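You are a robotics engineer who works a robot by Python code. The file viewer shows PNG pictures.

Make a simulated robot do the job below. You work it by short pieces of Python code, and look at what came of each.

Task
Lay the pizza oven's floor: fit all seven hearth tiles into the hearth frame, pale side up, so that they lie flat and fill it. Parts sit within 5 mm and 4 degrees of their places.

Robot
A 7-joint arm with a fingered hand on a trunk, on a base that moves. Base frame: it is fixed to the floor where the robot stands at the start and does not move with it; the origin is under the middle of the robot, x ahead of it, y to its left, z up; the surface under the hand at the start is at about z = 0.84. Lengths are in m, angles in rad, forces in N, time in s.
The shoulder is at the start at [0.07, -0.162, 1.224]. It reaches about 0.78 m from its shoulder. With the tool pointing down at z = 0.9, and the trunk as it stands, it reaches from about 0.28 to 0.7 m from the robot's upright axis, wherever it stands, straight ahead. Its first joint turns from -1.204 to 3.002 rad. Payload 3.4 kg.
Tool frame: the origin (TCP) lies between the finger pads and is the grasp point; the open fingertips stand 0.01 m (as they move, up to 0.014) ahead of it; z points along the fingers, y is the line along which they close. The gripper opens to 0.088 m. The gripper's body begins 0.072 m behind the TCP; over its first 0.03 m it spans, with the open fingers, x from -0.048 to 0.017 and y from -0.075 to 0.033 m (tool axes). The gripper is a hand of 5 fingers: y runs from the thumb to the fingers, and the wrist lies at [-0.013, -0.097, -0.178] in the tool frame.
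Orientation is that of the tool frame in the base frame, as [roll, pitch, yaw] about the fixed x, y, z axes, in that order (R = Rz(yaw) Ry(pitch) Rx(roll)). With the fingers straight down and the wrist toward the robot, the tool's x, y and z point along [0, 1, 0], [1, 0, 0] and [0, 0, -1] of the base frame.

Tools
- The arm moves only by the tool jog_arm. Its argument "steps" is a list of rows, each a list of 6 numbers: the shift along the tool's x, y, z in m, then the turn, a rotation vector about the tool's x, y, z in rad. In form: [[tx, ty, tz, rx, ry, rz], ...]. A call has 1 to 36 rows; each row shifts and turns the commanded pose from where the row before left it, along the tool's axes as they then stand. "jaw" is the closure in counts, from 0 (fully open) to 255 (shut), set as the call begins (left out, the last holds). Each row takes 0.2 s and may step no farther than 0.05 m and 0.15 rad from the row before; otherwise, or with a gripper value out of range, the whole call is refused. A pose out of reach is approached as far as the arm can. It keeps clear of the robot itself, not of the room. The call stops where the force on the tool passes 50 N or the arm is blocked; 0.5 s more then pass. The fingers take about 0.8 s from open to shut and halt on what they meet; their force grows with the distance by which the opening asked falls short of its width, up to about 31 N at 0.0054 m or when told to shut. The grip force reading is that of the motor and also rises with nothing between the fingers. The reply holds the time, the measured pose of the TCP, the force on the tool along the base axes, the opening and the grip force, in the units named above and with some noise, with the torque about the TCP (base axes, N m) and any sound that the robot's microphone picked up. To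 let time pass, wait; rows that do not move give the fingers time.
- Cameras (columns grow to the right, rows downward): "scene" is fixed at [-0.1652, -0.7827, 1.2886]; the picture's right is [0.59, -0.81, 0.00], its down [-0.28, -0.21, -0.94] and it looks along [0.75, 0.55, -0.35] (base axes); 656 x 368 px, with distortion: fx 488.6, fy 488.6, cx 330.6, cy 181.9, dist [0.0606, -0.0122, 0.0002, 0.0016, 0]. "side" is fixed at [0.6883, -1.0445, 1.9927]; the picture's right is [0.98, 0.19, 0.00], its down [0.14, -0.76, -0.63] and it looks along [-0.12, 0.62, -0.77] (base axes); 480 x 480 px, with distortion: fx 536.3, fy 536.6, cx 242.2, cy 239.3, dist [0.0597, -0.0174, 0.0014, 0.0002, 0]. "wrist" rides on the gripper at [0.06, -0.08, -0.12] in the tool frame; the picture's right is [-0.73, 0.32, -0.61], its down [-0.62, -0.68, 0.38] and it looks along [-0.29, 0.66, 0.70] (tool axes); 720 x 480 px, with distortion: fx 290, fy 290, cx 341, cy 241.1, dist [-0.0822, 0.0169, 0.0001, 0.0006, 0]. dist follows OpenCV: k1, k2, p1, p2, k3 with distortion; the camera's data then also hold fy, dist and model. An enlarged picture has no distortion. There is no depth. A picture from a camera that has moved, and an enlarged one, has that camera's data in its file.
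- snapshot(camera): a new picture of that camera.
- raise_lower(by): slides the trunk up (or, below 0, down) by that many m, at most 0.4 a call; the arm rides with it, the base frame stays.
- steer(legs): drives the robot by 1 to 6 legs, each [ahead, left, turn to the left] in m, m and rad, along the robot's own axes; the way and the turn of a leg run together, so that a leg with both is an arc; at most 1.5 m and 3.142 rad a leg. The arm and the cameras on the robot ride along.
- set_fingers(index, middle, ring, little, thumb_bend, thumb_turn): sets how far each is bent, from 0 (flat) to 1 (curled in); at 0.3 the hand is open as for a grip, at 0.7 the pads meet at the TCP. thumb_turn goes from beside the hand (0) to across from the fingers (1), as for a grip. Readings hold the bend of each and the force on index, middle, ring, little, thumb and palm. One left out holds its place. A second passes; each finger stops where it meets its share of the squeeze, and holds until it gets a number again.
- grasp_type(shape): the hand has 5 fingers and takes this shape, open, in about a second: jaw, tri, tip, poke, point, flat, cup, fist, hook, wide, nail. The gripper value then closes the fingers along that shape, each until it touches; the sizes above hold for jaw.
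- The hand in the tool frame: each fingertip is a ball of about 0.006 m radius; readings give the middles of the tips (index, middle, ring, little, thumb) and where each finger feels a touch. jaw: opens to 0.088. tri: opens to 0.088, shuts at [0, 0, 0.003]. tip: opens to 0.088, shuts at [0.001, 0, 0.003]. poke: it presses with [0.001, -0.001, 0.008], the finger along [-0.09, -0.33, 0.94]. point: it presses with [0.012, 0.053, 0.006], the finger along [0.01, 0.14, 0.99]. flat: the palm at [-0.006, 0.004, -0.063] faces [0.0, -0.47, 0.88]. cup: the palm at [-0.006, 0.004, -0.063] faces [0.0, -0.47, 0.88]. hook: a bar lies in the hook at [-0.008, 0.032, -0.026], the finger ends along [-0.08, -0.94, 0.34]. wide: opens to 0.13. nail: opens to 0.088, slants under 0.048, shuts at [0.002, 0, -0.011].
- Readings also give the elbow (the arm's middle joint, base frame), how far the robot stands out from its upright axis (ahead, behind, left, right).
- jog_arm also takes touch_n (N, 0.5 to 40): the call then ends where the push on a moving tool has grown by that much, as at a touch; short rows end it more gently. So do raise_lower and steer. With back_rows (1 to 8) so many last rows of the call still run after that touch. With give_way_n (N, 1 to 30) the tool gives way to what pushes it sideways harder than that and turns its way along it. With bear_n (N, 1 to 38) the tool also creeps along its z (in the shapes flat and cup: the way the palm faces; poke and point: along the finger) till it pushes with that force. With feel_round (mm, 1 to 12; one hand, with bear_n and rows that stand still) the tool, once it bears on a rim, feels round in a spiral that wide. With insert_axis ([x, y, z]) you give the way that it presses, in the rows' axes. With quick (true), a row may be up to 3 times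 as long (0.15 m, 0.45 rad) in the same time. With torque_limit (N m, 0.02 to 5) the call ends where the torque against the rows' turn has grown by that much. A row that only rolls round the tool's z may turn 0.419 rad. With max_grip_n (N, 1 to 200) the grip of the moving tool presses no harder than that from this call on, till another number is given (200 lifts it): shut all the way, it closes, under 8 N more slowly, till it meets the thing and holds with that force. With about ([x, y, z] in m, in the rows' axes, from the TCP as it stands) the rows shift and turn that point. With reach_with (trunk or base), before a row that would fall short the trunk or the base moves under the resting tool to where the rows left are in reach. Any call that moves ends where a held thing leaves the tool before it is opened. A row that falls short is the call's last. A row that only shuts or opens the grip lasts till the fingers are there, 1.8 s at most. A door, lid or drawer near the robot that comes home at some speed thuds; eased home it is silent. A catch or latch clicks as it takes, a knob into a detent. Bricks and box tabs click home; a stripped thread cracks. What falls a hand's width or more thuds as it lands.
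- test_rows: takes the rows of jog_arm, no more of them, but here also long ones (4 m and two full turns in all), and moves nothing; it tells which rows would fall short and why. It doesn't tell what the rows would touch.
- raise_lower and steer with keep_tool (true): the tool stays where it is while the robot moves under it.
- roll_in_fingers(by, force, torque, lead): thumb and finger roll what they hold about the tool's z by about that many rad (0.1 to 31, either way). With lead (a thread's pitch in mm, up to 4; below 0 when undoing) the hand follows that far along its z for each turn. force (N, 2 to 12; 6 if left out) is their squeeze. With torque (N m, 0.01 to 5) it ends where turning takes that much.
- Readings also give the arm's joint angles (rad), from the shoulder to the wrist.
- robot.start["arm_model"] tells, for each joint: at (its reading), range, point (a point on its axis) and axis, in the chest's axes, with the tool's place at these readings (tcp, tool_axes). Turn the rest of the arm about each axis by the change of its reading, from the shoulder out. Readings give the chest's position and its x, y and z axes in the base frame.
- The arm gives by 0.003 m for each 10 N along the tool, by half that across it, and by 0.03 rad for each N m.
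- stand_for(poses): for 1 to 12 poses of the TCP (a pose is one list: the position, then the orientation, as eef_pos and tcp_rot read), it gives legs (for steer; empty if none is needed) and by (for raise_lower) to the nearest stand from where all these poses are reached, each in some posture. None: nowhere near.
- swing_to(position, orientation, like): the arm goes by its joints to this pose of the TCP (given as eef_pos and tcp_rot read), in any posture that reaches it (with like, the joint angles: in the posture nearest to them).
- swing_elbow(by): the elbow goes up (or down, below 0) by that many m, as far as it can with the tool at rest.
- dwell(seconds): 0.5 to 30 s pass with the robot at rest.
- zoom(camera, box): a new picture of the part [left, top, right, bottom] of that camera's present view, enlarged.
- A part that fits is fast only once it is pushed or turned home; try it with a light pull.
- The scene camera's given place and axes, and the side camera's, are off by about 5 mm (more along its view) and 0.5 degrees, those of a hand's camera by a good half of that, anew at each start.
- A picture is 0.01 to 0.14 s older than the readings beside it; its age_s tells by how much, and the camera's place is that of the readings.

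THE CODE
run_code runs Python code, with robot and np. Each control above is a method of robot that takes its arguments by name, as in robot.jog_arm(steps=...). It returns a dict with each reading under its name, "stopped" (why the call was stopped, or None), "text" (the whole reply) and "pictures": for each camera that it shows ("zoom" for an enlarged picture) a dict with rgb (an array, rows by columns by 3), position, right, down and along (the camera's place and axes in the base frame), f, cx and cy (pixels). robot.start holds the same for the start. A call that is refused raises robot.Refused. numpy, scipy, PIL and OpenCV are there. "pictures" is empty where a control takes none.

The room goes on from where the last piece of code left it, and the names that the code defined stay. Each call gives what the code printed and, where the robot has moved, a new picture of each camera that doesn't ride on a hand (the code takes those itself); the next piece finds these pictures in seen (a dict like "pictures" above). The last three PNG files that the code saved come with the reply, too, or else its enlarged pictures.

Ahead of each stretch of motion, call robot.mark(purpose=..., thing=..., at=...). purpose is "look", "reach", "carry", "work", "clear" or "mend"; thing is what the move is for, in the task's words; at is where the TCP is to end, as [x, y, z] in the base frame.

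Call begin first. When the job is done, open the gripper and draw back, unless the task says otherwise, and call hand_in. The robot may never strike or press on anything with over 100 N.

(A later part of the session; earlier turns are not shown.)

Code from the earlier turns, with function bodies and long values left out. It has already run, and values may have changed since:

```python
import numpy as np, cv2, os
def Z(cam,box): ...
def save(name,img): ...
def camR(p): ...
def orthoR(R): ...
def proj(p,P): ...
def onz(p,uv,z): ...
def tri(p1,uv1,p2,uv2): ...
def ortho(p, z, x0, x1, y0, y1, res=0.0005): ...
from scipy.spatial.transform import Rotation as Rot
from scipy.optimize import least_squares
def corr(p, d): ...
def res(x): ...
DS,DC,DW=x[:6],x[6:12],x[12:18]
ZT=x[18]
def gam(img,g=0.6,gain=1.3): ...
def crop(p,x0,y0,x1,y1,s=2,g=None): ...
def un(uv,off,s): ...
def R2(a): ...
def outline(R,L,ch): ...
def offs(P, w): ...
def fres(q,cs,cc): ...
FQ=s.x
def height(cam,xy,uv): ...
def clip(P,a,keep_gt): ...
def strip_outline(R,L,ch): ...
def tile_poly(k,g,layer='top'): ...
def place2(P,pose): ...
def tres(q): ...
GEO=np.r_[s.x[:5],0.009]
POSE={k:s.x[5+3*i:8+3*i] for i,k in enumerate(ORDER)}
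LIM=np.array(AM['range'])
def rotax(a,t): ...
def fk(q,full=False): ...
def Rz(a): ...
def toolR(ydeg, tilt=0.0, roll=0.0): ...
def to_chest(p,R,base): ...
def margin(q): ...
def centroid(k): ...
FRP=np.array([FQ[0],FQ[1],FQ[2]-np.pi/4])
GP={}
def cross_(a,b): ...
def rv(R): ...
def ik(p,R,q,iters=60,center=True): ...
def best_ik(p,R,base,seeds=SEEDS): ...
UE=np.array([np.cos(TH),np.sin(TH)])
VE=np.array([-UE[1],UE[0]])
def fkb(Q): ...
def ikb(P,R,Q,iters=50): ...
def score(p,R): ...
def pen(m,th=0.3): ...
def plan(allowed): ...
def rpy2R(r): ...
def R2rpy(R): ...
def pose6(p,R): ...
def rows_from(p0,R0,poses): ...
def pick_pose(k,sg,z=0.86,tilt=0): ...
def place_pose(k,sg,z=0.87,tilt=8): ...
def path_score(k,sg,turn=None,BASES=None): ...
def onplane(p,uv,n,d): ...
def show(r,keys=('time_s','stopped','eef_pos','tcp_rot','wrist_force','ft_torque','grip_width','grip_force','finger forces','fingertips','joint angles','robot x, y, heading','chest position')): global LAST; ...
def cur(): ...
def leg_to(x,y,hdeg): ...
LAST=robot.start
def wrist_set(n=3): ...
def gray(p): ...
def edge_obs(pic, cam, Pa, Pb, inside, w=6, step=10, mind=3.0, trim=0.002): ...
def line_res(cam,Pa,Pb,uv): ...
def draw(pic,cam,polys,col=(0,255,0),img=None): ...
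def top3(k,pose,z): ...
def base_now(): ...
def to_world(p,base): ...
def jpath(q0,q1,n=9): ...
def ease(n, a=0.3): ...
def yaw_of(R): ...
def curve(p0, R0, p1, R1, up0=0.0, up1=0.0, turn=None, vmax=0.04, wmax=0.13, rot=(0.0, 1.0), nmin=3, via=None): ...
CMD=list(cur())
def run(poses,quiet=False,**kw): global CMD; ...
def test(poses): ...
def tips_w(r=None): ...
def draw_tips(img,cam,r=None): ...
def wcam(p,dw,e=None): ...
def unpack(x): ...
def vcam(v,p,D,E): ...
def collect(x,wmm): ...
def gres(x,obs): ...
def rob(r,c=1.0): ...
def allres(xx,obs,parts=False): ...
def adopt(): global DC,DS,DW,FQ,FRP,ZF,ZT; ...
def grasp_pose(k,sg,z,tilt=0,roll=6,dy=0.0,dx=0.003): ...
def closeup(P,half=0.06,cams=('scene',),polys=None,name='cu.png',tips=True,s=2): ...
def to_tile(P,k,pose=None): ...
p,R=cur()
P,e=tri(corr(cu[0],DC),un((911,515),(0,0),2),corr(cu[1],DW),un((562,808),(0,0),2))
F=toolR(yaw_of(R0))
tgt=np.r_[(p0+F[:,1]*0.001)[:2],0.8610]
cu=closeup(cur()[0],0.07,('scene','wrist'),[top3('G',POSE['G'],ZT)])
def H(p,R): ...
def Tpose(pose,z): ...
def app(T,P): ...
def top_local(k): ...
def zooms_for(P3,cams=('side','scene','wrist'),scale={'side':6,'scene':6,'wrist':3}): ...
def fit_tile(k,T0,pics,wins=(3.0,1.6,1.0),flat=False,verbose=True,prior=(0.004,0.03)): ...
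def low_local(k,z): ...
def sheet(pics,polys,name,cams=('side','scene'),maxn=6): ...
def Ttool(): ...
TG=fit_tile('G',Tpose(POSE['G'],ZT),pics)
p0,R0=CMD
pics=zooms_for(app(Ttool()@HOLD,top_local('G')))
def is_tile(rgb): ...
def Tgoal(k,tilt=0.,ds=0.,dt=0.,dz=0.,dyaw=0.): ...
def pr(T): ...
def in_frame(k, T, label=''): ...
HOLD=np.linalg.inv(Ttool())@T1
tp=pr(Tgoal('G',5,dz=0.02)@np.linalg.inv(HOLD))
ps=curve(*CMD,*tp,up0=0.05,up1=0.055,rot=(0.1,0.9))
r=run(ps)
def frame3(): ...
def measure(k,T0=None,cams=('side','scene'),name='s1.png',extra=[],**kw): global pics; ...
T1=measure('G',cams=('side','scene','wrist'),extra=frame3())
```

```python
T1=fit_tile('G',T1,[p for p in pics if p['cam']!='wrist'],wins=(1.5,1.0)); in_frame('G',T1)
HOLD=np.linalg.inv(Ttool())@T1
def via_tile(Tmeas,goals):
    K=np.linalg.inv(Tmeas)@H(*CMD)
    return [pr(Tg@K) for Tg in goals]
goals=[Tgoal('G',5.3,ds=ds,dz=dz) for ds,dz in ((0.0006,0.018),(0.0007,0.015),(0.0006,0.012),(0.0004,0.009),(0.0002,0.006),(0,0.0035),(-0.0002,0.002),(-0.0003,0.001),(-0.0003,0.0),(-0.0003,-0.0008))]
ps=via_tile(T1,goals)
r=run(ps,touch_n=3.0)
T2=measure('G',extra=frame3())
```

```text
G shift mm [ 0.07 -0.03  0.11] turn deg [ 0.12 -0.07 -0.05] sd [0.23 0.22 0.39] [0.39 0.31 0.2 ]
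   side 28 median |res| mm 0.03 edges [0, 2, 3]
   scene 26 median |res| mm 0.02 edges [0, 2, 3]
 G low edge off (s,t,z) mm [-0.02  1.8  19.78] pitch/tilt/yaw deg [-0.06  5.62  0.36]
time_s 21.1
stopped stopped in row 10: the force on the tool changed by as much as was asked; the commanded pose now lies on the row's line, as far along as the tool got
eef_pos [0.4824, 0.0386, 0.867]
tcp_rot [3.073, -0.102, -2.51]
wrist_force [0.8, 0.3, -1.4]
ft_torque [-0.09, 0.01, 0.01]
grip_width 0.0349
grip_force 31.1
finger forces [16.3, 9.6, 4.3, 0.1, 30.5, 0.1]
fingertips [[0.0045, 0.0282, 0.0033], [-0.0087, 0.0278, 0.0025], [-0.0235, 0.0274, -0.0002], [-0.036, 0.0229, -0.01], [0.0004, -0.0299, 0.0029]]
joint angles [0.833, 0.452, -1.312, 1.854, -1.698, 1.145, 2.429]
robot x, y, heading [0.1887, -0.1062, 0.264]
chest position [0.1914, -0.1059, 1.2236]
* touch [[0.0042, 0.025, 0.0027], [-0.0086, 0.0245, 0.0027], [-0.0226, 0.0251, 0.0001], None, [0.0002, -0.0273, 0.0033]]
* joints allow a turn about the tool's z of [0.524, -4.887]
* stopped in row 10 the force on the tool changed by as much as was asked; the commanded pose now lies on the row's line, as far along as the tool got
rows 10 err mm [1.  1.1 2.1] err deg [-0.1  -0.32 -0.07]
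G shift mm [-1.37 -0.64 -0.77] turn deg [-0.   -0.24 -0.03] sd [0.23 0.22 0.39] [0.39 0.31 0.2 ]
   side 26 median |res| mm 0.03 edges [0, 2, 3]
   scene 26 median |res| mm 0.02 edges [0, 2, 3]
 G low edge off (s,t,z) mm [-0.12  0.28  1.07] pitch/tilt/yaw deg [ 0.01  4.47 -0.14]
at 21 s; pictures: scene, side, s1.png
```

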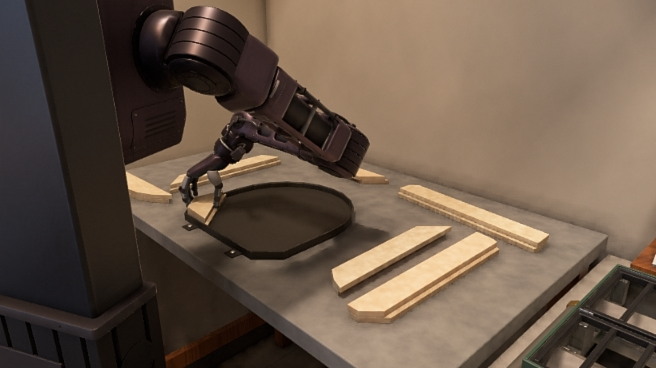

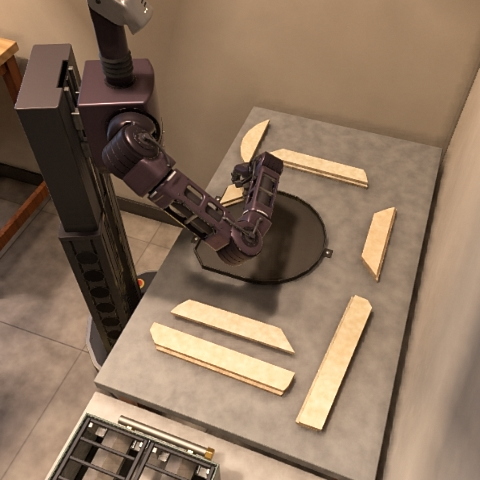

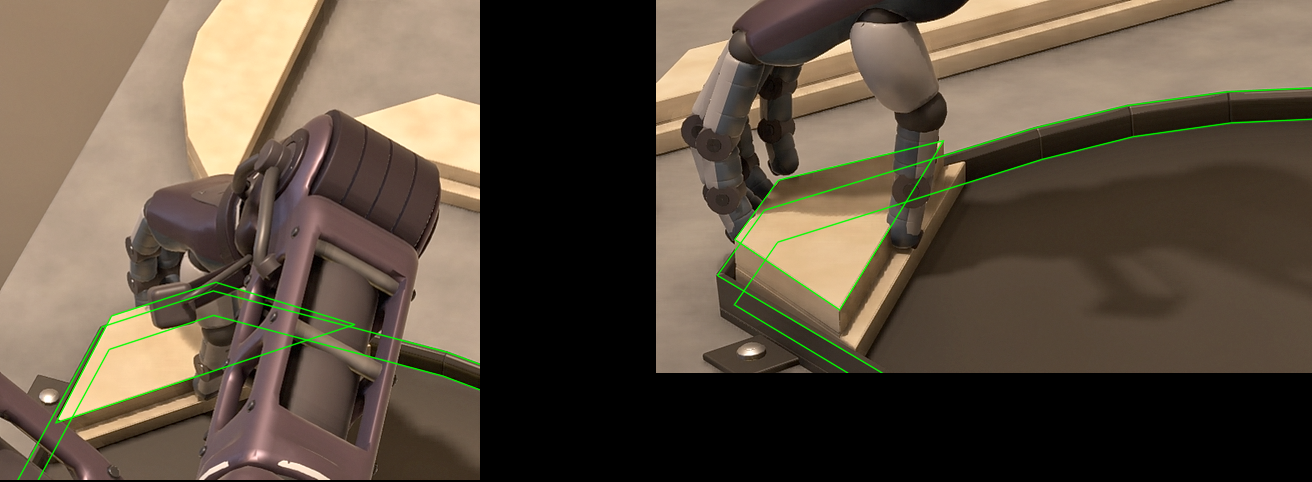

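```python
robot.mark(purpose='clear',thing='first hearth tile (small corner piece)',at=[float(v) for v in cur()[0]+[0,0,0.05]])
CMD=list(cur())
r=run([tuple(CMD)]*3,jaw=65)
PLACED={}
PLACED['G']=measure('G',Tgoal('G'),extra=frame3())
```

```text
time_s 23.3
stopped None
eef_pos [0.48, 0.0389, 0.8676]
tcp_rot [3.072, -0.104, -2.509]
wrist_force [0.2, 0.3, -0.1]
ft_torque [0.02, 0.04, -0.01]
grip_width 0.0648
grip_force 0.1
finger forces [0.0, 0.1, 0.1, 0.0, 0.0, 0.0]
fingertips [[0.0048, 0.0382, 0.0039], [-0.0087, 0.0386, 0.0034], [-0.0232, 0.0407, -0.0004], [-0.0355, 0.0386, -0.0123], [-0.0004, -0.04, 0.0017]]
joint angles [0.831, 0.454, -1.314, 1.859, -1.702, 1.141, 2.433]
robot x, y, heading [0.1887, -0.1062, 0.264]
chest position [0.1913, -0.1059, 1.2236]
* mean force [0.17, -0.08, -0.19]
* joints allow a turn about the tool's z of [0.524, -4.887]
rows 3 err mm [-2.4  0.3  0.6] err deg [-0.02  0.13  0.05]
G shift mm [ 1.22 -0.08  1.15] turn deg [-0.04  0.11 -0.07] sd [0.25 0.23 0.34] [0.34 0.26 0.2 ]
   side 25 median |res| mm 0.05 edges [0, 2, 3]
   scene 28 median |res| mm 0.02 edges [0, 2, 3]
 G low edge off (s,t,z) mm [ 1.19 -0.13  1.09] pitch/tilt/yaw deg [-0.04  0.11 -0.07]
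at 23 s; pictures: scene, side, s1.png
```

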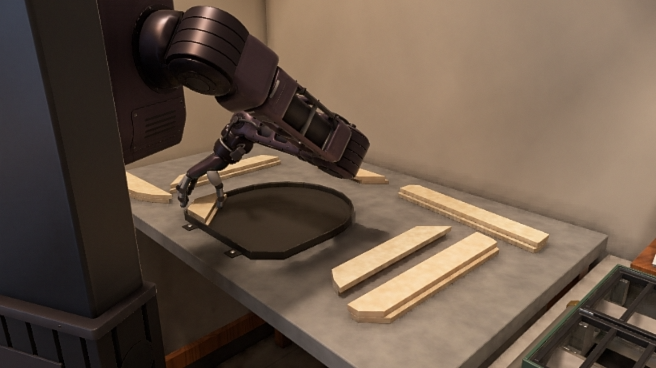

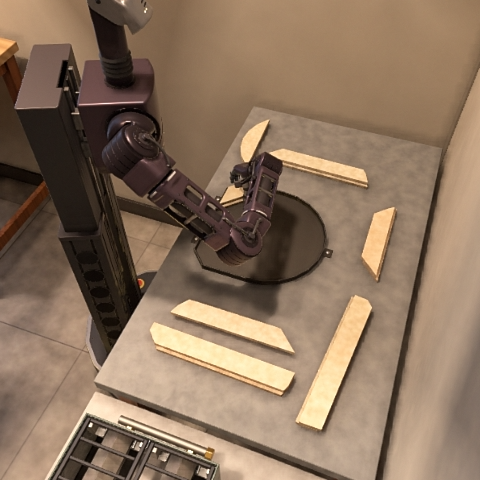

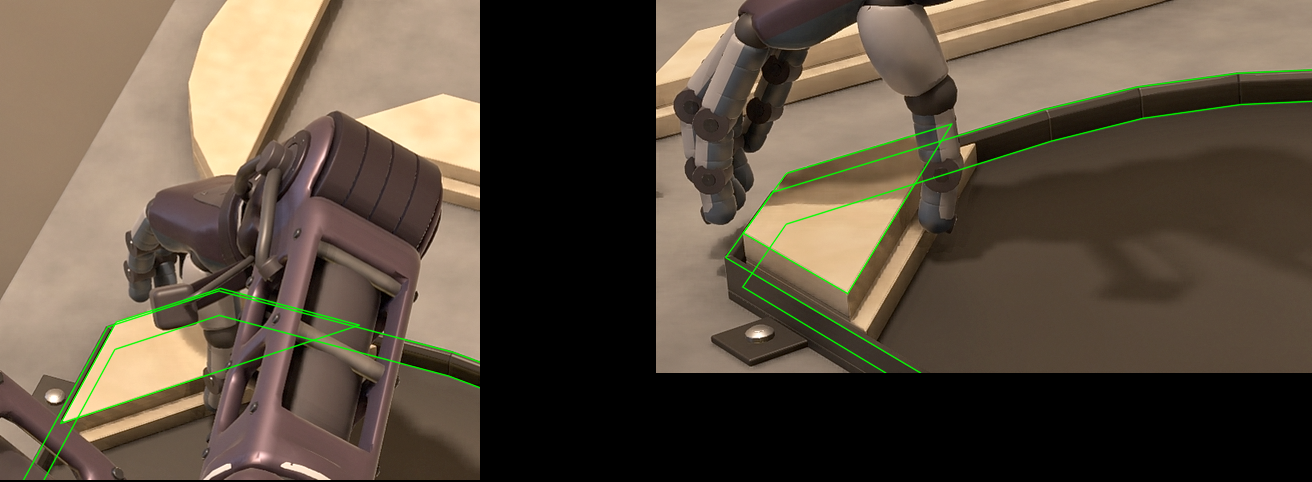

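```python
ZF=FQ[7]+0.001
NV_=np.r_[np.cos(FRP[2]),np.sin(FRP[2]),0]; TV_=np.r_[-NV_[1],NV_[0],0]
def to_strip(P): return app(np.linalg.inv(Tpose(FRP,ZF+0.02)),P)
print((to_strip(tips_w())*1000).round(1), tile_poly('G',GEO)[:,0].max()*1000+1.2)
robot.mark(purpose='work',thing='first hearth tile: slide it home into the corner',at=[float(v) for v in cur()[0]-NV_*0.011])
CMD=list(cur()); p0,R0=CMD
ps=[(p0-NV_*d+[0,0,dz],R0) for d,dz in ((0.002,-0.0008),(0.0045,-0.0015),(0.0065,-0.0015),(0.008,-0.0015),(0.0095,-0.0015),(0.011,-0.0015),(0.012,-0.0015))]
r=run(ps,touch_n=4.0)
PLACED['G']=measure('G',Tgoal('G'),extra=frame3())
```

```text
[[-209.7   -7.9    1. ]
 [-210.3    5.6    0.1]
 [-212.4   20.4    2.5]
 [-209.7   33.9   12.9]
 [-131.7   -1.7   -2.8]] -144.59476841553052
time_s 25.2
stopped None
eef_pos [0.4741, 0.0467, 0.8657]
tcp_rot [3.072, -0.101, -2.509]
wrist_force [1.7, -1.9, 0.9]
ft_torque [-0.03, -0.05, -0.02]
grip_width 0.0651
grip_force 0.1
finger forces [0.0, 0.1, 0.0, 0.1, 3.0, 0.0]
fingertips [[0.0048, 0.0382, 0.0039], [-0.0087, 0.0386, 0.0034], [-0.0232, 0.0407, -0.0004], [-0.0355, 0.0386, -0.0123], [-0.0004, -0.041, 0.0023]]
joint angles [0.829, 0.424, -1.325, 1.852, -1.726, 1.14, 2.459]
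robot x, y, heading [0.1887, -0.1062, 0.264]
chest position [0.192, -0.105, 1.2233]
* touch [None, None, None, None, [-0.0007, -0.0376, 0.0056]]
* joints allow a turn about the tool's z of [0.524, -4.887]
rows 7 err mm [ 1.  -2.  -0.4] err deg [ 0.1  -0.14 -0.  ]
G shift mm [-1.04 -0.05  0.3 ] turn deg [ 0.11  0.13 -0.19] sd [0.19 0.22 0.17] [0.13 0.22 0.2 ]
   side 25 median |res| mm 0.06 edges [0, 2, 3]
   scene 28 median |res| mm 0.04 edges [0, 1, 2, 3]
 G low edge off (s,t,z) mm [-1.08 -0.12  0.23] pitch/tilt/yaw deg [ 0.11  0.13 -0.19]
at 25 s; pictures: scene, side, s1.png
```

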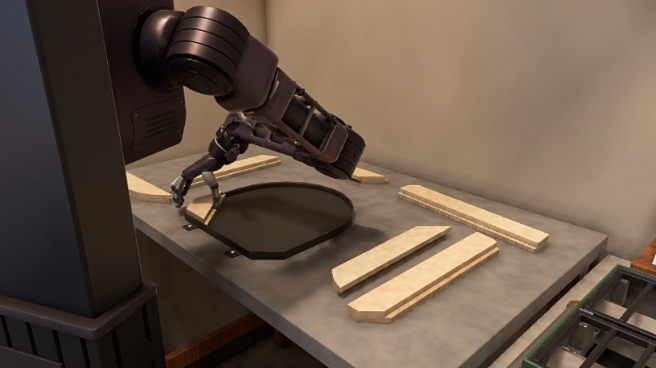

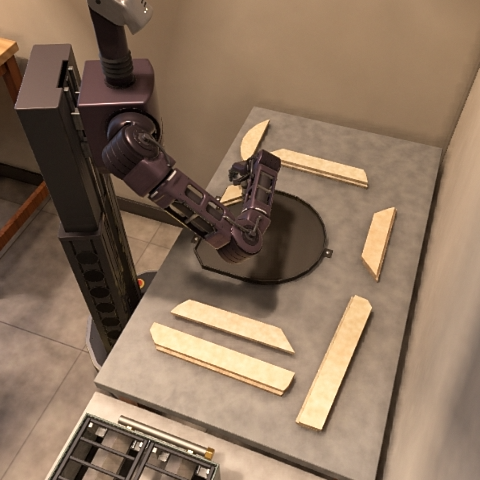

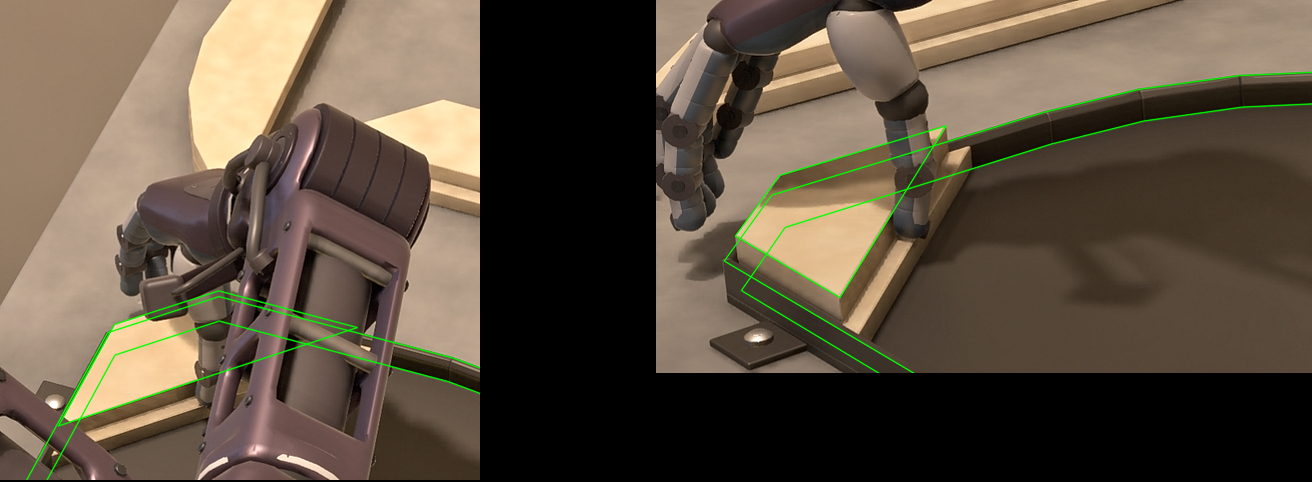

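```python
CMD=list(cur())
def hold_for(k,sg,z=0.8612,tilt=0,roll=6):
    return np.linalg.inv(H(*grasp_pose(k,sg,z,tilt,roll)))@Tpose(POSE[k],ZT)
def tool_for(Tt,hold): return pr(Tt@np.linalg.inv(hold))
def test_long(poses,start=None):
    st=CMD if start is None else start
    print(robot.test_rows(steps=rows_from(st[0],st[1],poses))['text'].split('\n')[0])
up=lambda pR,dz:(pR[0]+[0,0,dz],pR[1])
for roll in (6,0):
    h=hold_for('C',1,roll=roll); gC=grasp_pose('C',1,0.861,0,roll); pC=tool_for(Tgoal('C',11),h)
    test_long([up(CMD,0.05),up(gC,0.06),gC,up(gC,0.05),up(pC,0.05),pC])
def ik_all(pR,base=None,n=60,seed=0):
    base=base_now() if base is None else base
    p,R=to_chest(*pR,base); rg=np.random.default_rng(seed); Q=LIM[:,0]+(LIM[:,1]-LIM[:,0])*rg.random((n,7))
    Q,err,pts=ikb(np.tile(p,(n,1)),np.tile(R,(n,1,1)),Q,150); m=np.minimum(Q-LIM[:,0],LIM[:,1]-Q).min(1); out=[]
    for i in np.argsort(-m):
        if err[i]<1e-3 and all(np.abs(Q[i]-q).max()>0.5 for q,_,_ in out): out.append((Q[i],m[i],to_world(pts[i,3],base)))
    for q,m_,e in out[:6]: print('   ',q.round(2),round(m_,2),'elbow',e.round(2))
    return out
h=hold_for('C',1); gC=grasp_pose('C',1,0.861); pC=tool_for(Tgoal('C',11),h)
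print('pick'); a=ik_all(gC); print('place'); b=ik_all(pC)
```

```text
would fall short: row 5, 6 (row 5: joint 6, 7 at its end (1 is at the shoulder); short by 0.08 m and 0.175 rad; another posture of the arm reaches the last pose; with reach_with the robot looks for a place from which the rows are in reach)
would fall short: row 5, 6 (row 5: joint 6, 7 at its end (1 is at the shoulder); short by 0.048 m and 0.105 rad; another posture of the arm reaches the last pose; with reach_with the robot looks for a place from which the rows are in reach)
pick
    [ 1.35  0.33 -1.91  0.91 -2.2   0.81 -1.65] 0.6 elbow [ 0.6  -0.24  1.15]
    [ 1.32  0.34 -1.82  0.91  0.9  -0.84  1.46] 0.57 elbow [ 0.6  -0.24  1.14]
    [ 0.87  0.17 -0.59  0.91  0.14 -1.12  0.89] 0.3 elbow [ 0.55 -0.21  1.04]
    [ 0.82 -0.19  0.29  0.91  2.66  1.04 -2.74] 0.2 elbow [ 0.52 -0.13  1.04]
    [ 1.48 -0.39  2.27  0.91 -1.79 -0.31 -0.12] 0.01 elbow [ 0.56 -0.07  1.18]
place
    [ 1.74 -0.14 -2.37  2.04 -1.78  1.23  0.31] 0.19 elbow [ 0.58 -0.1   1.25]
    [ 1.76 -0.16 -2.38  2.04  1.37 -1.2  -2.83] 0.18 elbow [ 0.57 -0.1   1.26]
at 25 s; pictures: scene, side
```

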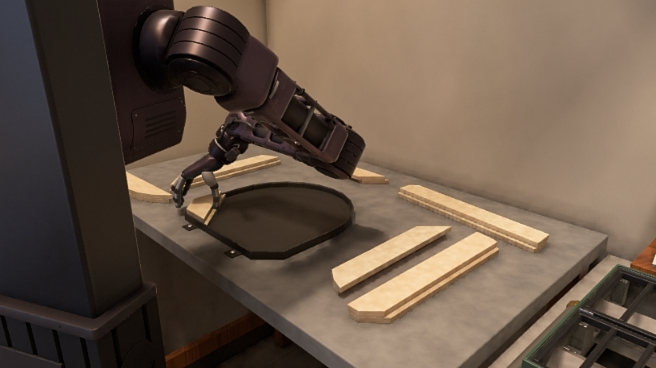

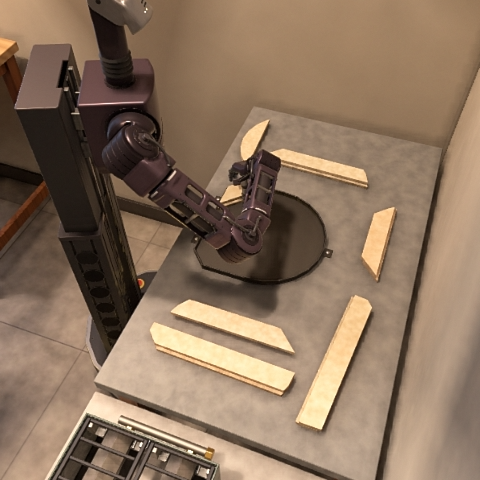

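```python
HANDPTS=np.array([[0.005,0.045,0.01],[-0.023,0.045,0.007],[-0.04,0.045,-0.005],[0,-0.047,0.01],[0.075,-0.08,-0.11],[-0.05,0.03,-0.07],[0.02,0.04,-0.07]])
def jpath(q0,q1,n=9):
    b=base_now()
    for f in np.linspace(0,1,n):
        p,R,pts,_=fk(q0+(q1-q0)*f,True); Rw=Rz(b[2])@R; pw=to_world(p,b)
        print(round(f,2),pw.round(3),'low',(pw+HANDPTS@Rw.T)[:,2].min().round(3),'elbow',to_world(pts[3],b).round(2),'z',Rw[:,2].round(2),'y',Rw[:,1].round(2))
qa,e=ik(*to_chest(CMD[0]+[0.02,-0.01,0.06],CMD[1],base_now()),np.array(LAST['joint angles']),30,False)
qb,e=ik(*to_chest(*up(gC,0.06),base_now()),a[0][0],30); print(qb,e)
jpath(qa,qb)
print('carry'); qc,e=ik(*to_chest(*up(pC,0.03),base_now()),b[0][0],30)
q=qb.copy()
for P_ in curve(*up(gC,0.0),*up(pC,0.02),up0=0.05,up1=0.05)[::2]:
    q,e=ik(*to_chest(*P_,base_now()),q,40); print(q.round(2),round(e,4),margin(q).min().round(2))
```

```text
[ 1.4888  0.3932 -1.9292  1.0699 -2.1302  0.9078 -1.6488] 3.547753025276422e-11
0.0 [0.494 0.037 0.926] low 0.913 elbow [ 0.56 -0.29  1.06] z [-0.12 -0.   -0.99] y [-0.58  0.81  0.07]
0.12 [0.549 0.045 0.901] low 0.886 elbow [ 0.57 -0.29  1.07] z [ 0.19  0.15 -0.97] y [-0.82  0.56 -0.07]
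0.25 [0.606 0.051 0.885] low 0.86 elbow [ 0.58 -0.28  1.09] z [ 0.4   0.35 -0.85] y [-0.91  0.24 -0.34]
0.38 [0.66  0.054 0.879] low 0.842 elbow [ 0.59 -0.28  1.1 ] z [ 0.47  0.54 -0.69] y [-0.78 -0.1  -0.61]
0.5 [0.708 0.051 0.879] low 0.836 elbow [ 0.59 -0.27  1.12] z [ 0.39  0.7  -0.59] y [-0.45 -0.42 -0.79]
0.62 [0.751 0.04  0.882] low 0.839 elbow [ 0.6  -0.27  1.14] z [ 0.23  0.76 -0.6 ] y [ 0.01 -0.62 -0.78]
0.75 [0.792 0.018 0.888] low 0.848 elbow [ 0.6  -0.26  1.15] z [ 0.06  0.69 -0.72] y [ 0.48 -0.66 -0.58]
0.88 [ 0.834 -0.016  0.899] low 0.872 elbow [ 0.61 -0.26  1.17] z [-0.02  0.46 -0.89] y [ 0.82 -0.49 -0.28]
1.0 [ 0.878 -0.062  0.921] low 0.911 elbow [ 0.61 -0.25  1.19] z [ 0.02  0.1  -0.99] y [ 0.99 -0.17  0.  ]
carry
[ 1.36  0.33 -1.92  0.91 -2.18  0.83 -1.64] 0.0 0.58
[ 1.48  0.35 -2.    1.09 -2.12  0.98 -1.43] 0.0 0.43
[ 1.65  0.35 -2.18  1.45 -2.06  1.12 -1.03] 0.0 0.3
[ 1.79  0.28 -2.3   1.74 -2.    1.19 -0.68] 0.0 0.23
[ 1.88  0.15 -2.37  1.95 -1.9   1.21 -0.35] 0.0 0.2
[ 1.94 -0.03 -2.37  2.09 -1.79  1.2  -0.02] 0.0 0.2
[ 1.88 -0.14 -2.34  2.12 -1.72  1.2   0.25] 0.0 0.21
[ 1.81 -0.14 -2.35  2.08 -1.73  1.21  0.3 ] 0.0 0.2
at 25 s; pictures: none, as the robot has not moved
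```

```python
def reach_map(pR,BASES,seeds,iters=70,branch=None):
    B=np.repeat(BASES,len(seeds),0); Q=np.tile(np.array(seeds,float),(len(BASES),1)); Rb=Rot.from_euler('z',B[:,2:3]).as_matrix()
    Q,err,pts=ikb(np.einsum('nji,nj->ni',Rb,pR[0]-B[:,[0,1,3]]),Rb.transpose(0,2,1)@pR[1],Q,iters)
    m=np.minimum(Q-LIM[:,0],LIM[:,1]-Q); m[:,3]=np.minimum(m[:,3],Q[:,3]-0.3); sc=np.where(err<1e-3,m.min(1),-err)
    if branch is not None: sc=np.where(branch(Q),sc,-1)
    w=sc.reshape(len(BASES),-1); ii=np.arange(len(BASES))*len(seeds)+w.argmax(1)
    return w.max(1),Q[ii]
BASES=np.array([(*(UE*u+VE*v),np.radians(h),z) for u in (0.0,0.07,0.14,0.21) for v in (-0.07,0,0.07,0.14,0.21) for h in (-30,-15,0,15,30,45) for z in (1.15,1.223,1.30,1.40)])
sdN=[[1.6,0.3,-2.3,1.8,1,-1.1,2.5],[0.5,1.2,-1.4,1.9,0.4,-1.0,2.4],[-0.6,1.1,-0.5,1.8,0.2,-1.1,2.6],[1.2,0.4,-1.8,1.0,0.7,-0.8,1.4]]
br=lambda Q:Q[:,4]+Q[:,6]>0
mp,qp=reach_map(pC,BASES,sdN,branch=br); mg,qg=reach_map(gC,BASES,sdN,branch=br)
gB=grasp_pose('B',-1,0.861); pB=tool_for(Tgoal('B',11),hold_for('B',-1))
sdP=[[1.2,0.6,-1.9,1.3,-1,0.7,1.8],[1.2,0.6,-1.9,1.3,1.8,-0.6,-0.6],[0.5,1.3,-1.5,1.6,-0.6,0.7,1.0]]
mB,qB=reach_map(gB,BASES,sdP); mB2,qB2=reach_map(pB,BASES,sdP)
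f=lambda i:(BASES[i,:2].round(2),np.degrees(BASES[i,2]).round(),BASES[i,3])
for nm,sc in (('place C',mp),('both C',np.minimum(mp,mg)),('place C + B',np.minimum.reduce([mp,mB,mB2])),('same height',np.where(BASES[:,3]==1.223,np.minimum.reduce([mp,mB,mB2]),-1))):
    print(nm)
    for i in np.argsort(-sc)[:6]: print('  ',*f(i),'C place',mp[i].round(2),qp[i].round(1),'C pick',mg[i].round(2),'B',mB[i].round(2),mB2[i].round(2))
```

```text
place C
   [0.04 0.21] 45.0 1.4 C place 0.52 [-0.6  1.1 -0.3  1.6  0.4 -0.9  2.5] C pick -0.14 B -0.05 -0.07
   [0.04 0.21] 30.0 1.4 C place 0.47 [ 0.4  1.2 -1.4  1.6  0.5 -0.9  2.5] C pick -0.15 B -0.07 -0.08
   [0.04 0.21] -15.0 1.4 C place 0.44 [ 1.   0.3 -1.9  1.1  0.7 -1.   2.1] C pick -0.23 B -0.15 -0.11
   [0.04 0.21] 15.0 1.4 C place 0.42 [ 0.8  0.9 -1.7  1.5  0.5 -1.   2.4] C pick -0.17 B -0.09 -0.08
   [0.04 0.21] 0.0 1.4 C place 0.41 [ 1.   0.6 -1.9  1.3  0.6 -1.   2.3] C pick -0.19 B -0.12 -0.09
   [0.02 0.14] 45.0 1.4 C place 0.39 [-0.1  1.2 -0.8  1.6  0.4 -1.   2.6] C pick -0.13 B -0.06 -0.07
both C
   [0.23 0.1 ] 45.0 1.4 C place 0.2 [-0.8 -0.   0.2  2.1 -0.3 -1.2  1.7] C pick 0.56 B 1.02 0.65
   [0.24 0.17] 30.0 1.4 C place 0.19 [-0.8  0.4 -0.1  2.  -0.2 -1.2  1.9] C pick 0.39 B 0.97 0.51
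   [0.23 0.1 ] 30.0 1.4 C place 0.19 [-0.6 -0.1  0.1  2.  -0.4 -1.2  1.5] C pick 0.46 B 0.92 0.61
   [0.24 0.17] 45.0 1.4 C place 0.15 [-1.   0.3  0.1  2.  -0.2 -1.1  2.1] C pick 0.44 B 1.09 0.49
   [0.22 0.03] 30.0 1.4 C place 0.12 [-0.5 -0.2  0.   2.  -0.6 -1.3  1.5] C pick 0.41 B 0.72 0.68
   [0.22 0.03] 45.0 1.4 C place 0.11 [-0.6 -0.2  0.2  2.  -0.5 -1.3  1.6] C pick 0.58 B 0.92 0.76
place C + B
   [0.17 0.18] 45.0 1.4 C place 0.24 [-0.9  0.8 -0.1  1.9 -0.  -1.1  2.5] C pick -0.05 B 0.8 0.22
   [0.24 0.17] 0.0 1.4 C place 0.21 [-0.5  0.  -0.1  2.  -0.4 -1.2  1.2] C pick -0.02 B 0.6 0.32
   [0.23 0.1 ] 45.0 1.4 C place 0.2 [-0.8 -0.   0.2  2.1 -0.3 -1.2  1.7] C pick 0.56 B 1.02 0.65
   [0.24 0.17] 15.0 1.4 C place 0.2 [-0.6  0.2 -0.   2.  -0.3 -1.2  1.5] C pick 0.05 B 0.86 0.42
   [0.24 0.17] 30.0 1.4 C place 0.19 [-0.8  0.4 -0.1  2.  -0.2 -1.2  1.9] C pick 0.39 B 0.97 0.51
   [0.23 0.1 ] 30.0 1.4 C place 0.19 [-0.6 -0.1  0.1  2.  -0.4 -1.2  1.5] C pick 0.46 B 0.92 0.61
same height
   [0.1  0.19] 45.0 1.223 C place 0.13 [ 1.   2.  -2.1  2.4  0.5 -1.1  2.7] C pick -0.02 B 0.8 0.1
   [0.09 0.13] 45.0 1.223 C place 0.1 [ 0.9  1.7 -1.8  2.4  0.6 -1.3  2.8] C pick 0.0 B 0.82 0.22
   [0.17 0.18] -15.0 1.223 C place 0.06 [ 1.6  0.5 -2.3  2.2  0.8 -1.3  2.8] C pick -0.06 B 0.39 0.07
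   [0.16 0.11] -15.0 1.223 C place 0.06 [ 1.6  0.2 -2.3  2.2  0.9 -1.4  2.9] C pick -0.06 B 0.1 0.16
   [0.01 0.07] 45.0 1.223 C place 0.05 [ 1.2  1.5 -1.9  2.1  0.8 -1.4  2.6] C pick -0.08 B 0.19 0.02
   [0.09 0.13] 15.0 1.223 C place 0.02 [ 1.6  0.9 -2.3  2.2  0.8 -1.4  2.8] C pick -0.06 B 0.54 0.12
at 25 s; pictures: none, as the robot has not moved
```

```python
CMD=list(cur())
robot.mark(purpose='clear',thing='first hearth tile (small corner piece)',at=[0.53,0.025,1.0])
p0,R0=CMD
ps=curve(p0,R0,[0.53,0.025,1.0],toolR(yaw_of(R0),0,0),via=[p0+NV_*0.006+[0,0,0.02],p0+NV_*0.006+[0,0,0.06]],rot=(0.2,1.0)); test(ps)
qa,e=ik(*to_chest(*ps[-1],base_now()),np.array(LAST['joint angles']),30,False)
qb,e=ik(*to_chest(*up(gC,0.125),base_now()),a[0][0],30); print(qb,e)
jpath(qa,qb)
r=run(ps,quiet=True,jaw=70)
jpath(np.array(r['joint angles']),qb)
PLACED['G']=measure('G',Tgoal('G'),extra=frame3())
```

```text
5 max step 0.038 0.049 every row is in reach
[ 1.6441  0.4266 -1.9654  1.1651 -2.0145  0.9799 -1.6811] 2.08853009822597e-10
0.0 [0.53  0.025 1.   ] low 0.99 elbow [ 0.58 -0.3   1.11] z [ 0. -0. -1.] y [-0.59  0.81 -0.  ]
0.12 [0.581 0.037 0.981] low 0.963 elbow [ 0.59 -0.29  1.12] z [ 0.29  0.16 -0.94] y [-0.81  0.56 -0.15]
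0.25 [0.633 0.047 0.968] low 0.94 elbow [ 0.59 -0.29  1.14] z [ 0.47  0.36 -0.81] y [-0.88  0.24 -0.41]
0.38 [0.681 0.053 0.962] low 0.924 elbow [ 0.6  -0.28  1.15] z [ 0.51  0.56 -0.66] y [-0.74 -0.1  -0.66]
0.5 [0.724 0.052 0.96 ] low 0.918 elbow [ 0.6  -0.28  1.17] z [ 0.41  0.71 -0.57] y [-0.41 -0.41 -0.82]
0.62 [0.763 0.042 0.961] low 0.917 elbow [ 0.61 -0.27  1.18] z [ 0.24  0.77 -0.59] y [ 0.05 -0.61 -0.79]
0.75 [0.8   0.021 0.962] low 0.922 elbow [ 0.61 -0.27  1.2 ] z [ 0.07  0.69 -0.72] y [ 0.5  -0.65 -0.58]
0.88 [ 0.838 -0.014  0.969] low 0.942 elbow [ 0.61 -0.27  1.22] z [-0.02  0.46 -0.89] y [ 0.83 -0.49 -0.27]
1.0 [ 0.878 -0.062  0.986] low 0.976 elbow [ 0.61 -0.26  1.23] z [ 0.02  0.1  -0.99] y [ 0.99 -0.17  0.  ]
time_s 26.6
stopped None
eef_pos [0.5302, 0.0275, 0.9997]
wrist_force [0.3, -0.6, 0.1]
grip_width 0.0619
joint angles [1.255, 0.541, -1.344, 1.995, -1.456, 1.18, 2.571]
* joints allow a turn about the tool's z of [0.349, -6.109]
rows 5 err mm [ 0.2  2.5 -0.3] err deg [-0.14  0.25  0.12]
0.0 [0.529 0.03  0.999] low 0.989 elbow [ 0.59 -0.3   1.14] z [-0. -0. -1.] y [-0.59  0.81 -0.  ]
0.12 [0.586 0.039 0.981] low 0.962 elbow [ 0.6  -0.29  1.15] z [ 0.3   0.16 -0.94] y [-0.81  0.56 -0.16]
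0.25 [0.641 0.047 0.97 ] low 0.941 elbow [ 0.6  -0.29  1.16] z [ 0.49  0.36 -0.8 ] y [-0.87  0.25 -0.42]
0.38 [0.692 0.05  0.966] low 0.927 elbow [ 0.6  -0.28  1.17] z [ 0.53  0.56 -0.64] y [-0.72 -0.1  -0.68]
0.5 [0.735 0.048 0.966] low 0.923 elbow [ 0.61 -0.28  1.19] z [ 0.43  0.72 -0.55] y [-0.38 -0.41 -0.83]
0.62 [0.773 0.038 0.967] low 0.922 elbow [ 0.61 -0.28  1.2 ] z [ 0.26  0.78 -0.58] y [ 0.07 -0.61 -0.79]
0.75 [0.807 0.017 0.968] low 0.928 elbow [ 0.61 -0.27  1.21] z [ 0.08  0.7  -0.71] y [ 0.51 -0.64 -0.57]
0.88 [ 0.841 -0.016  0.972] low 0.945 elbow [ 0.61 -0.27  1.22] z [-0.01  0.46 -0.89] y [ 0.83 -0.49 -0.26]
1.0 [ 0.878 -0.061  0.984] low 0.974 elbow [ 0.61 -0.26  1.23] z [ 0.02  0.1  -0.99] y [ 0.99 -0.17  0.  ]
G shift mm [-0.89 -0.43  0.58] turn deg [ 0.13  0.06 -0.04] sd [0.15 0.33 0.19] [0.1  0.2  0.13]
   side 24 median |res| mm 0.02 edges [0, 1, 2]
   scene 52 median |res| mm 0.02 edges [0, 1, 2, 3]
 G low edge off (s,t,z) mm [-0.91 -0.4   0.55] pitch/tilt/yaw deg [ 0.13  0.06 -0.04]
at 27 s; pictures: scene, side, s1.png
```

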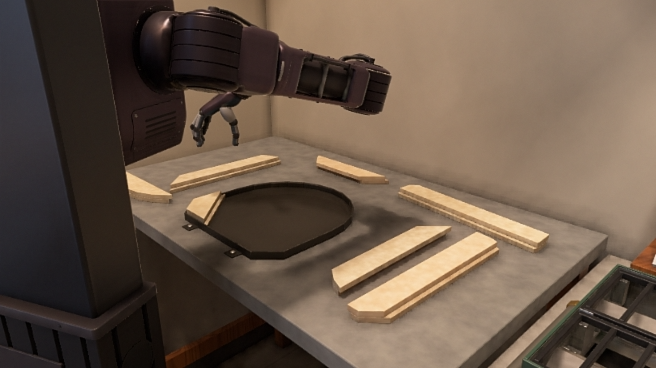

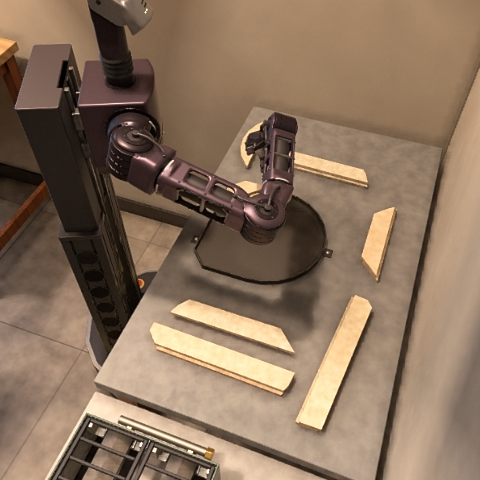

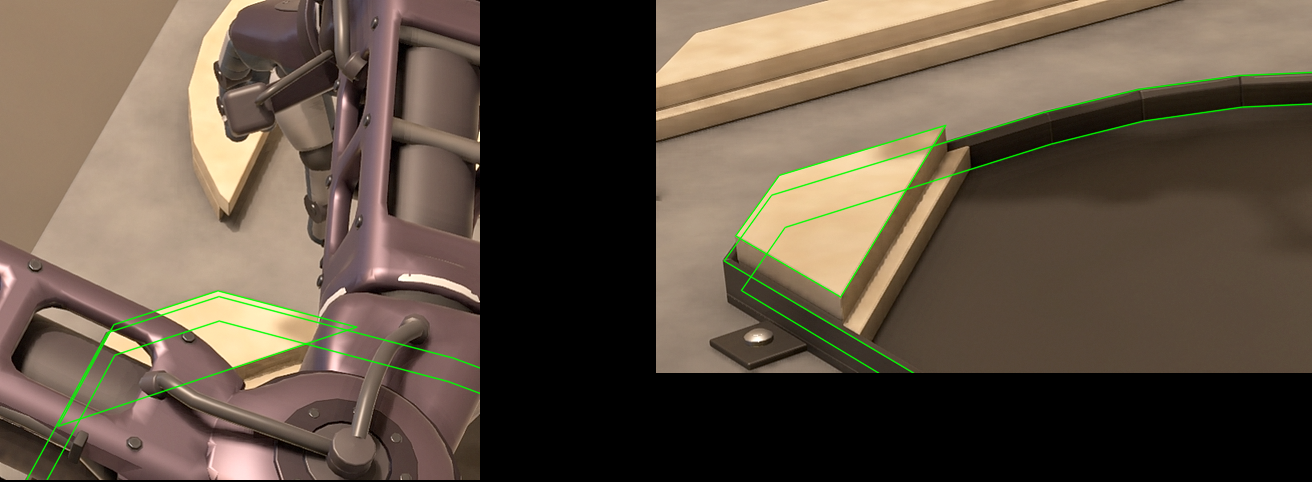

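```python
robot.mark(purpose='reach',thing='second hearth tile',at=[float(v) for v in gC[0]])
tp=up(gC,0.115)
r=robot.swing_to(position=[float(v) for v in tp[0]],orientation=[float(v) for v in R2rpy(tp[1])],like=[float(v) for v in qb]); show(r)
CMD=[tp[0].copy(),tp[1]]; print((cur()[0]-CMD[0])*1000,np.degrees(rv(cur()[1]@CMD[1].T)))
test_long([gC,up(gC,0.05),up(pC,0.05),pC])
pics=zooms_for(top3('C',POSE['C'],ZT),('side','scene'))
TC=fit_tile('C',Tpose(POSE['C'],ZT),pics)
sheet(pics,[app(TC,top_local('C'))],'s1.png')
pw=zooms_for(top3('C',POSE['C'],ZT),('wrist',)); TCw=fit_tile('C',TC,pw,flat=True)
sheet(pw,[app(TC,top_local('C'))],'s2.png',('wrist',))
WS3=wrist_set()
```

```text
time_s 30.9
stopped None
eef_pos [0.8797, -0.0616, 0.9769]
tcp_rot [-3.138, -0.108, 1.401]
wrist_force [-0.1, -0.6, -0.2]
ft_torque [0.01, -0.01, 0.0]
grip_width 0.0619
grip_force 0.1
finger forces [0.0, 0.0, 0.0, 0.0, 0.1, 0.1]
fingertips [[0.0048, 0.0382, 0.0039], [-0.0093, 0.0377, 0.0035], [-0.0227, 0.0384, 0.0], [-0.0354, 0.0388, -0.0108], [0.0003, -0.0372, 0.0013]]
joint angles [1.656, 0.417, -1.99, 1.164, -2.0, 0.969, -1.674]
robot x, y, heading [0.1887, -0.1062, 0.264]
chest position [0.1945, -0.1052, 1.2149]
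[1.241  0.0404 0.9   ] [0.2201 0.1697 0.179 ]
every row is in reach
C shift mm [ 0.01  0.27 -0.06] turn deg [ 0.03 -0.26 -0.06] sd [0.04 0.12 0.06] [0.04 0.14 0.04]
   side 164 median |res| mm 0.07 edges [0, 1, 2, 3, 4]
   scene 85 median |res| mm 0.06 edges [0, 1, 2, 3, 4]
C shift mm [ 1.53 -0.46  0.  ] turn deg [ 0.   -0.   -0.34] sd [0.22 0.55 0.01] [0.   0.   0.28]
   wrist 171 median |res| mm 0.31 edges [0, 1, 2, 4]
at 31 s; pictures: scene, side, s1.png, s2.png
```

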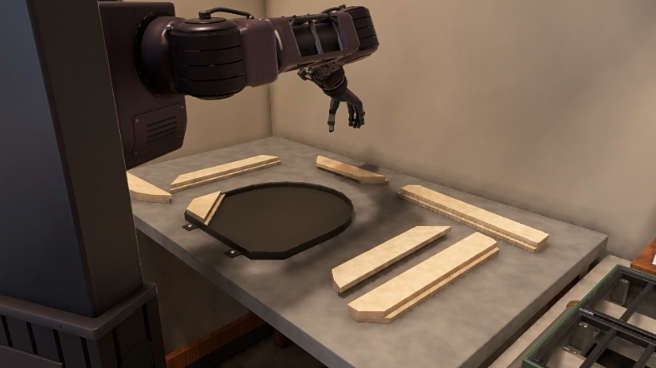

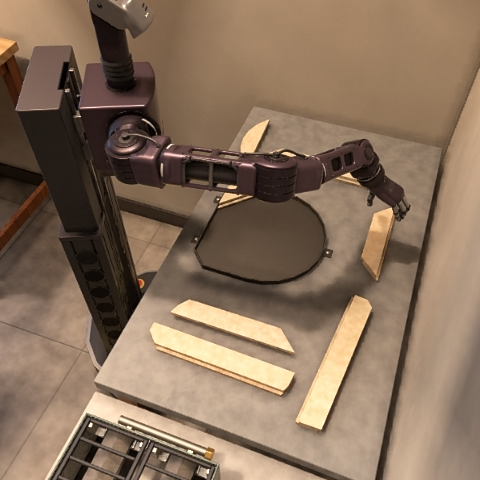

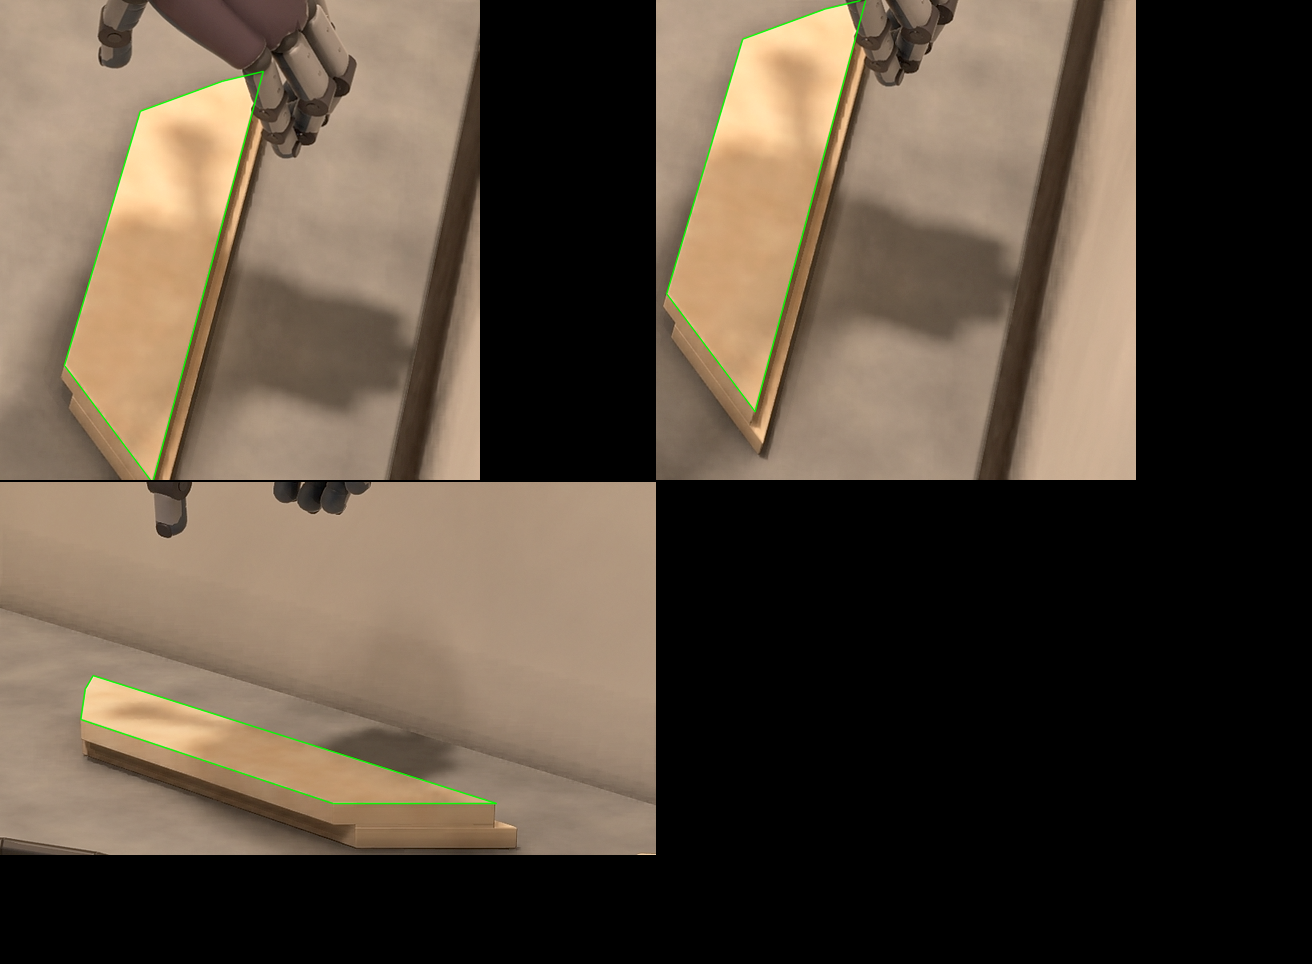

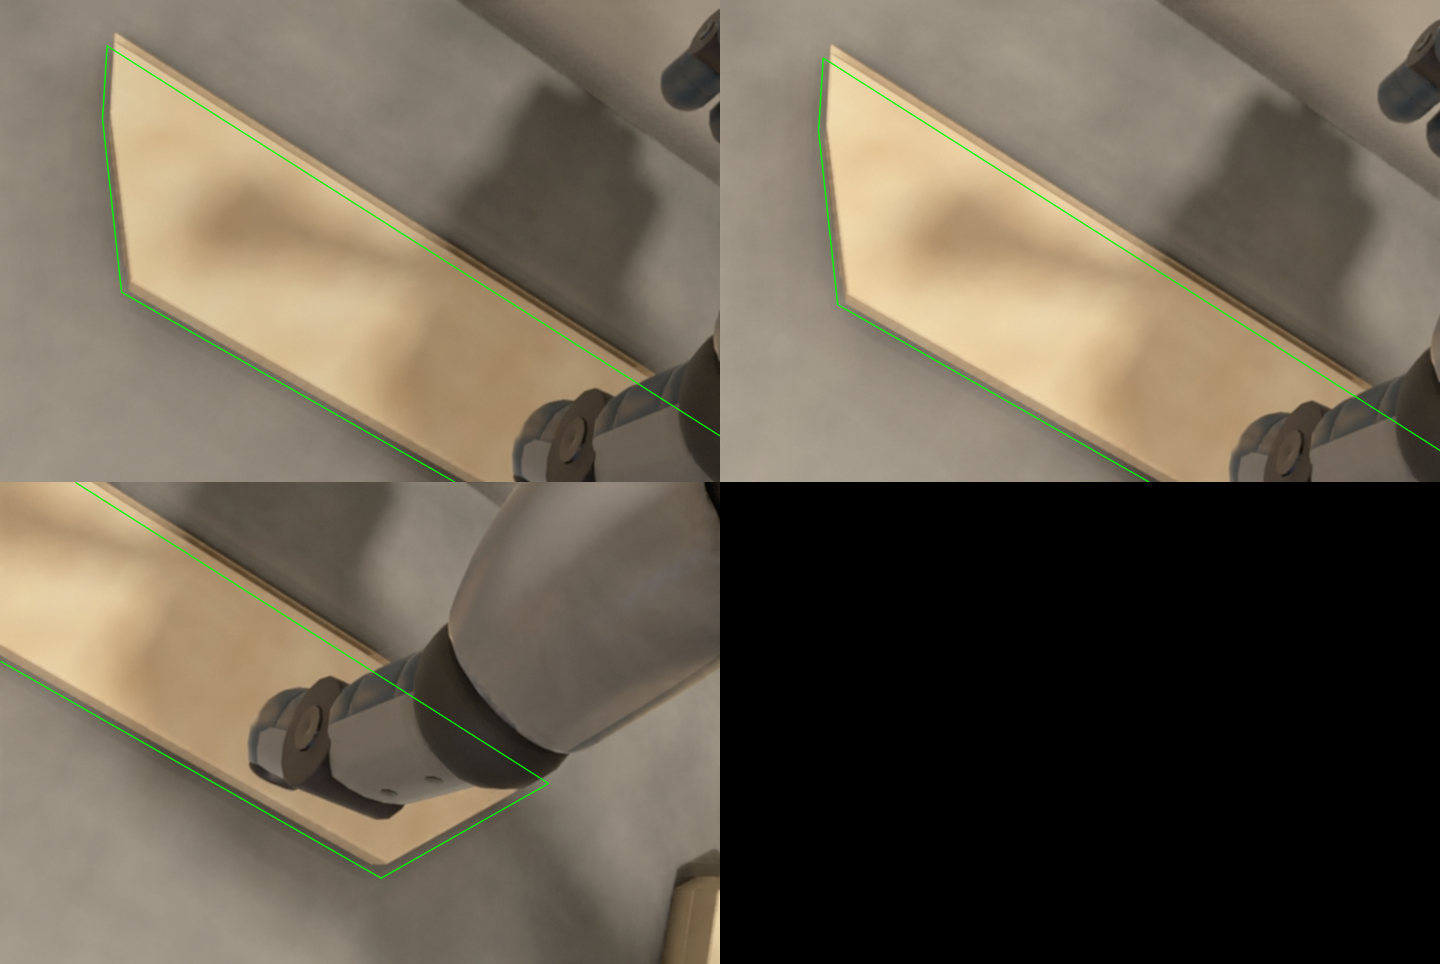

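```python
R_W3=LAST
cu3=closeup(cur()[0],0.05,('scene','side','wrist'),None,s=2)
```

```text
at 31 s; pictures: cu_scene.png, cu_side.png, cu_wrist.png
```

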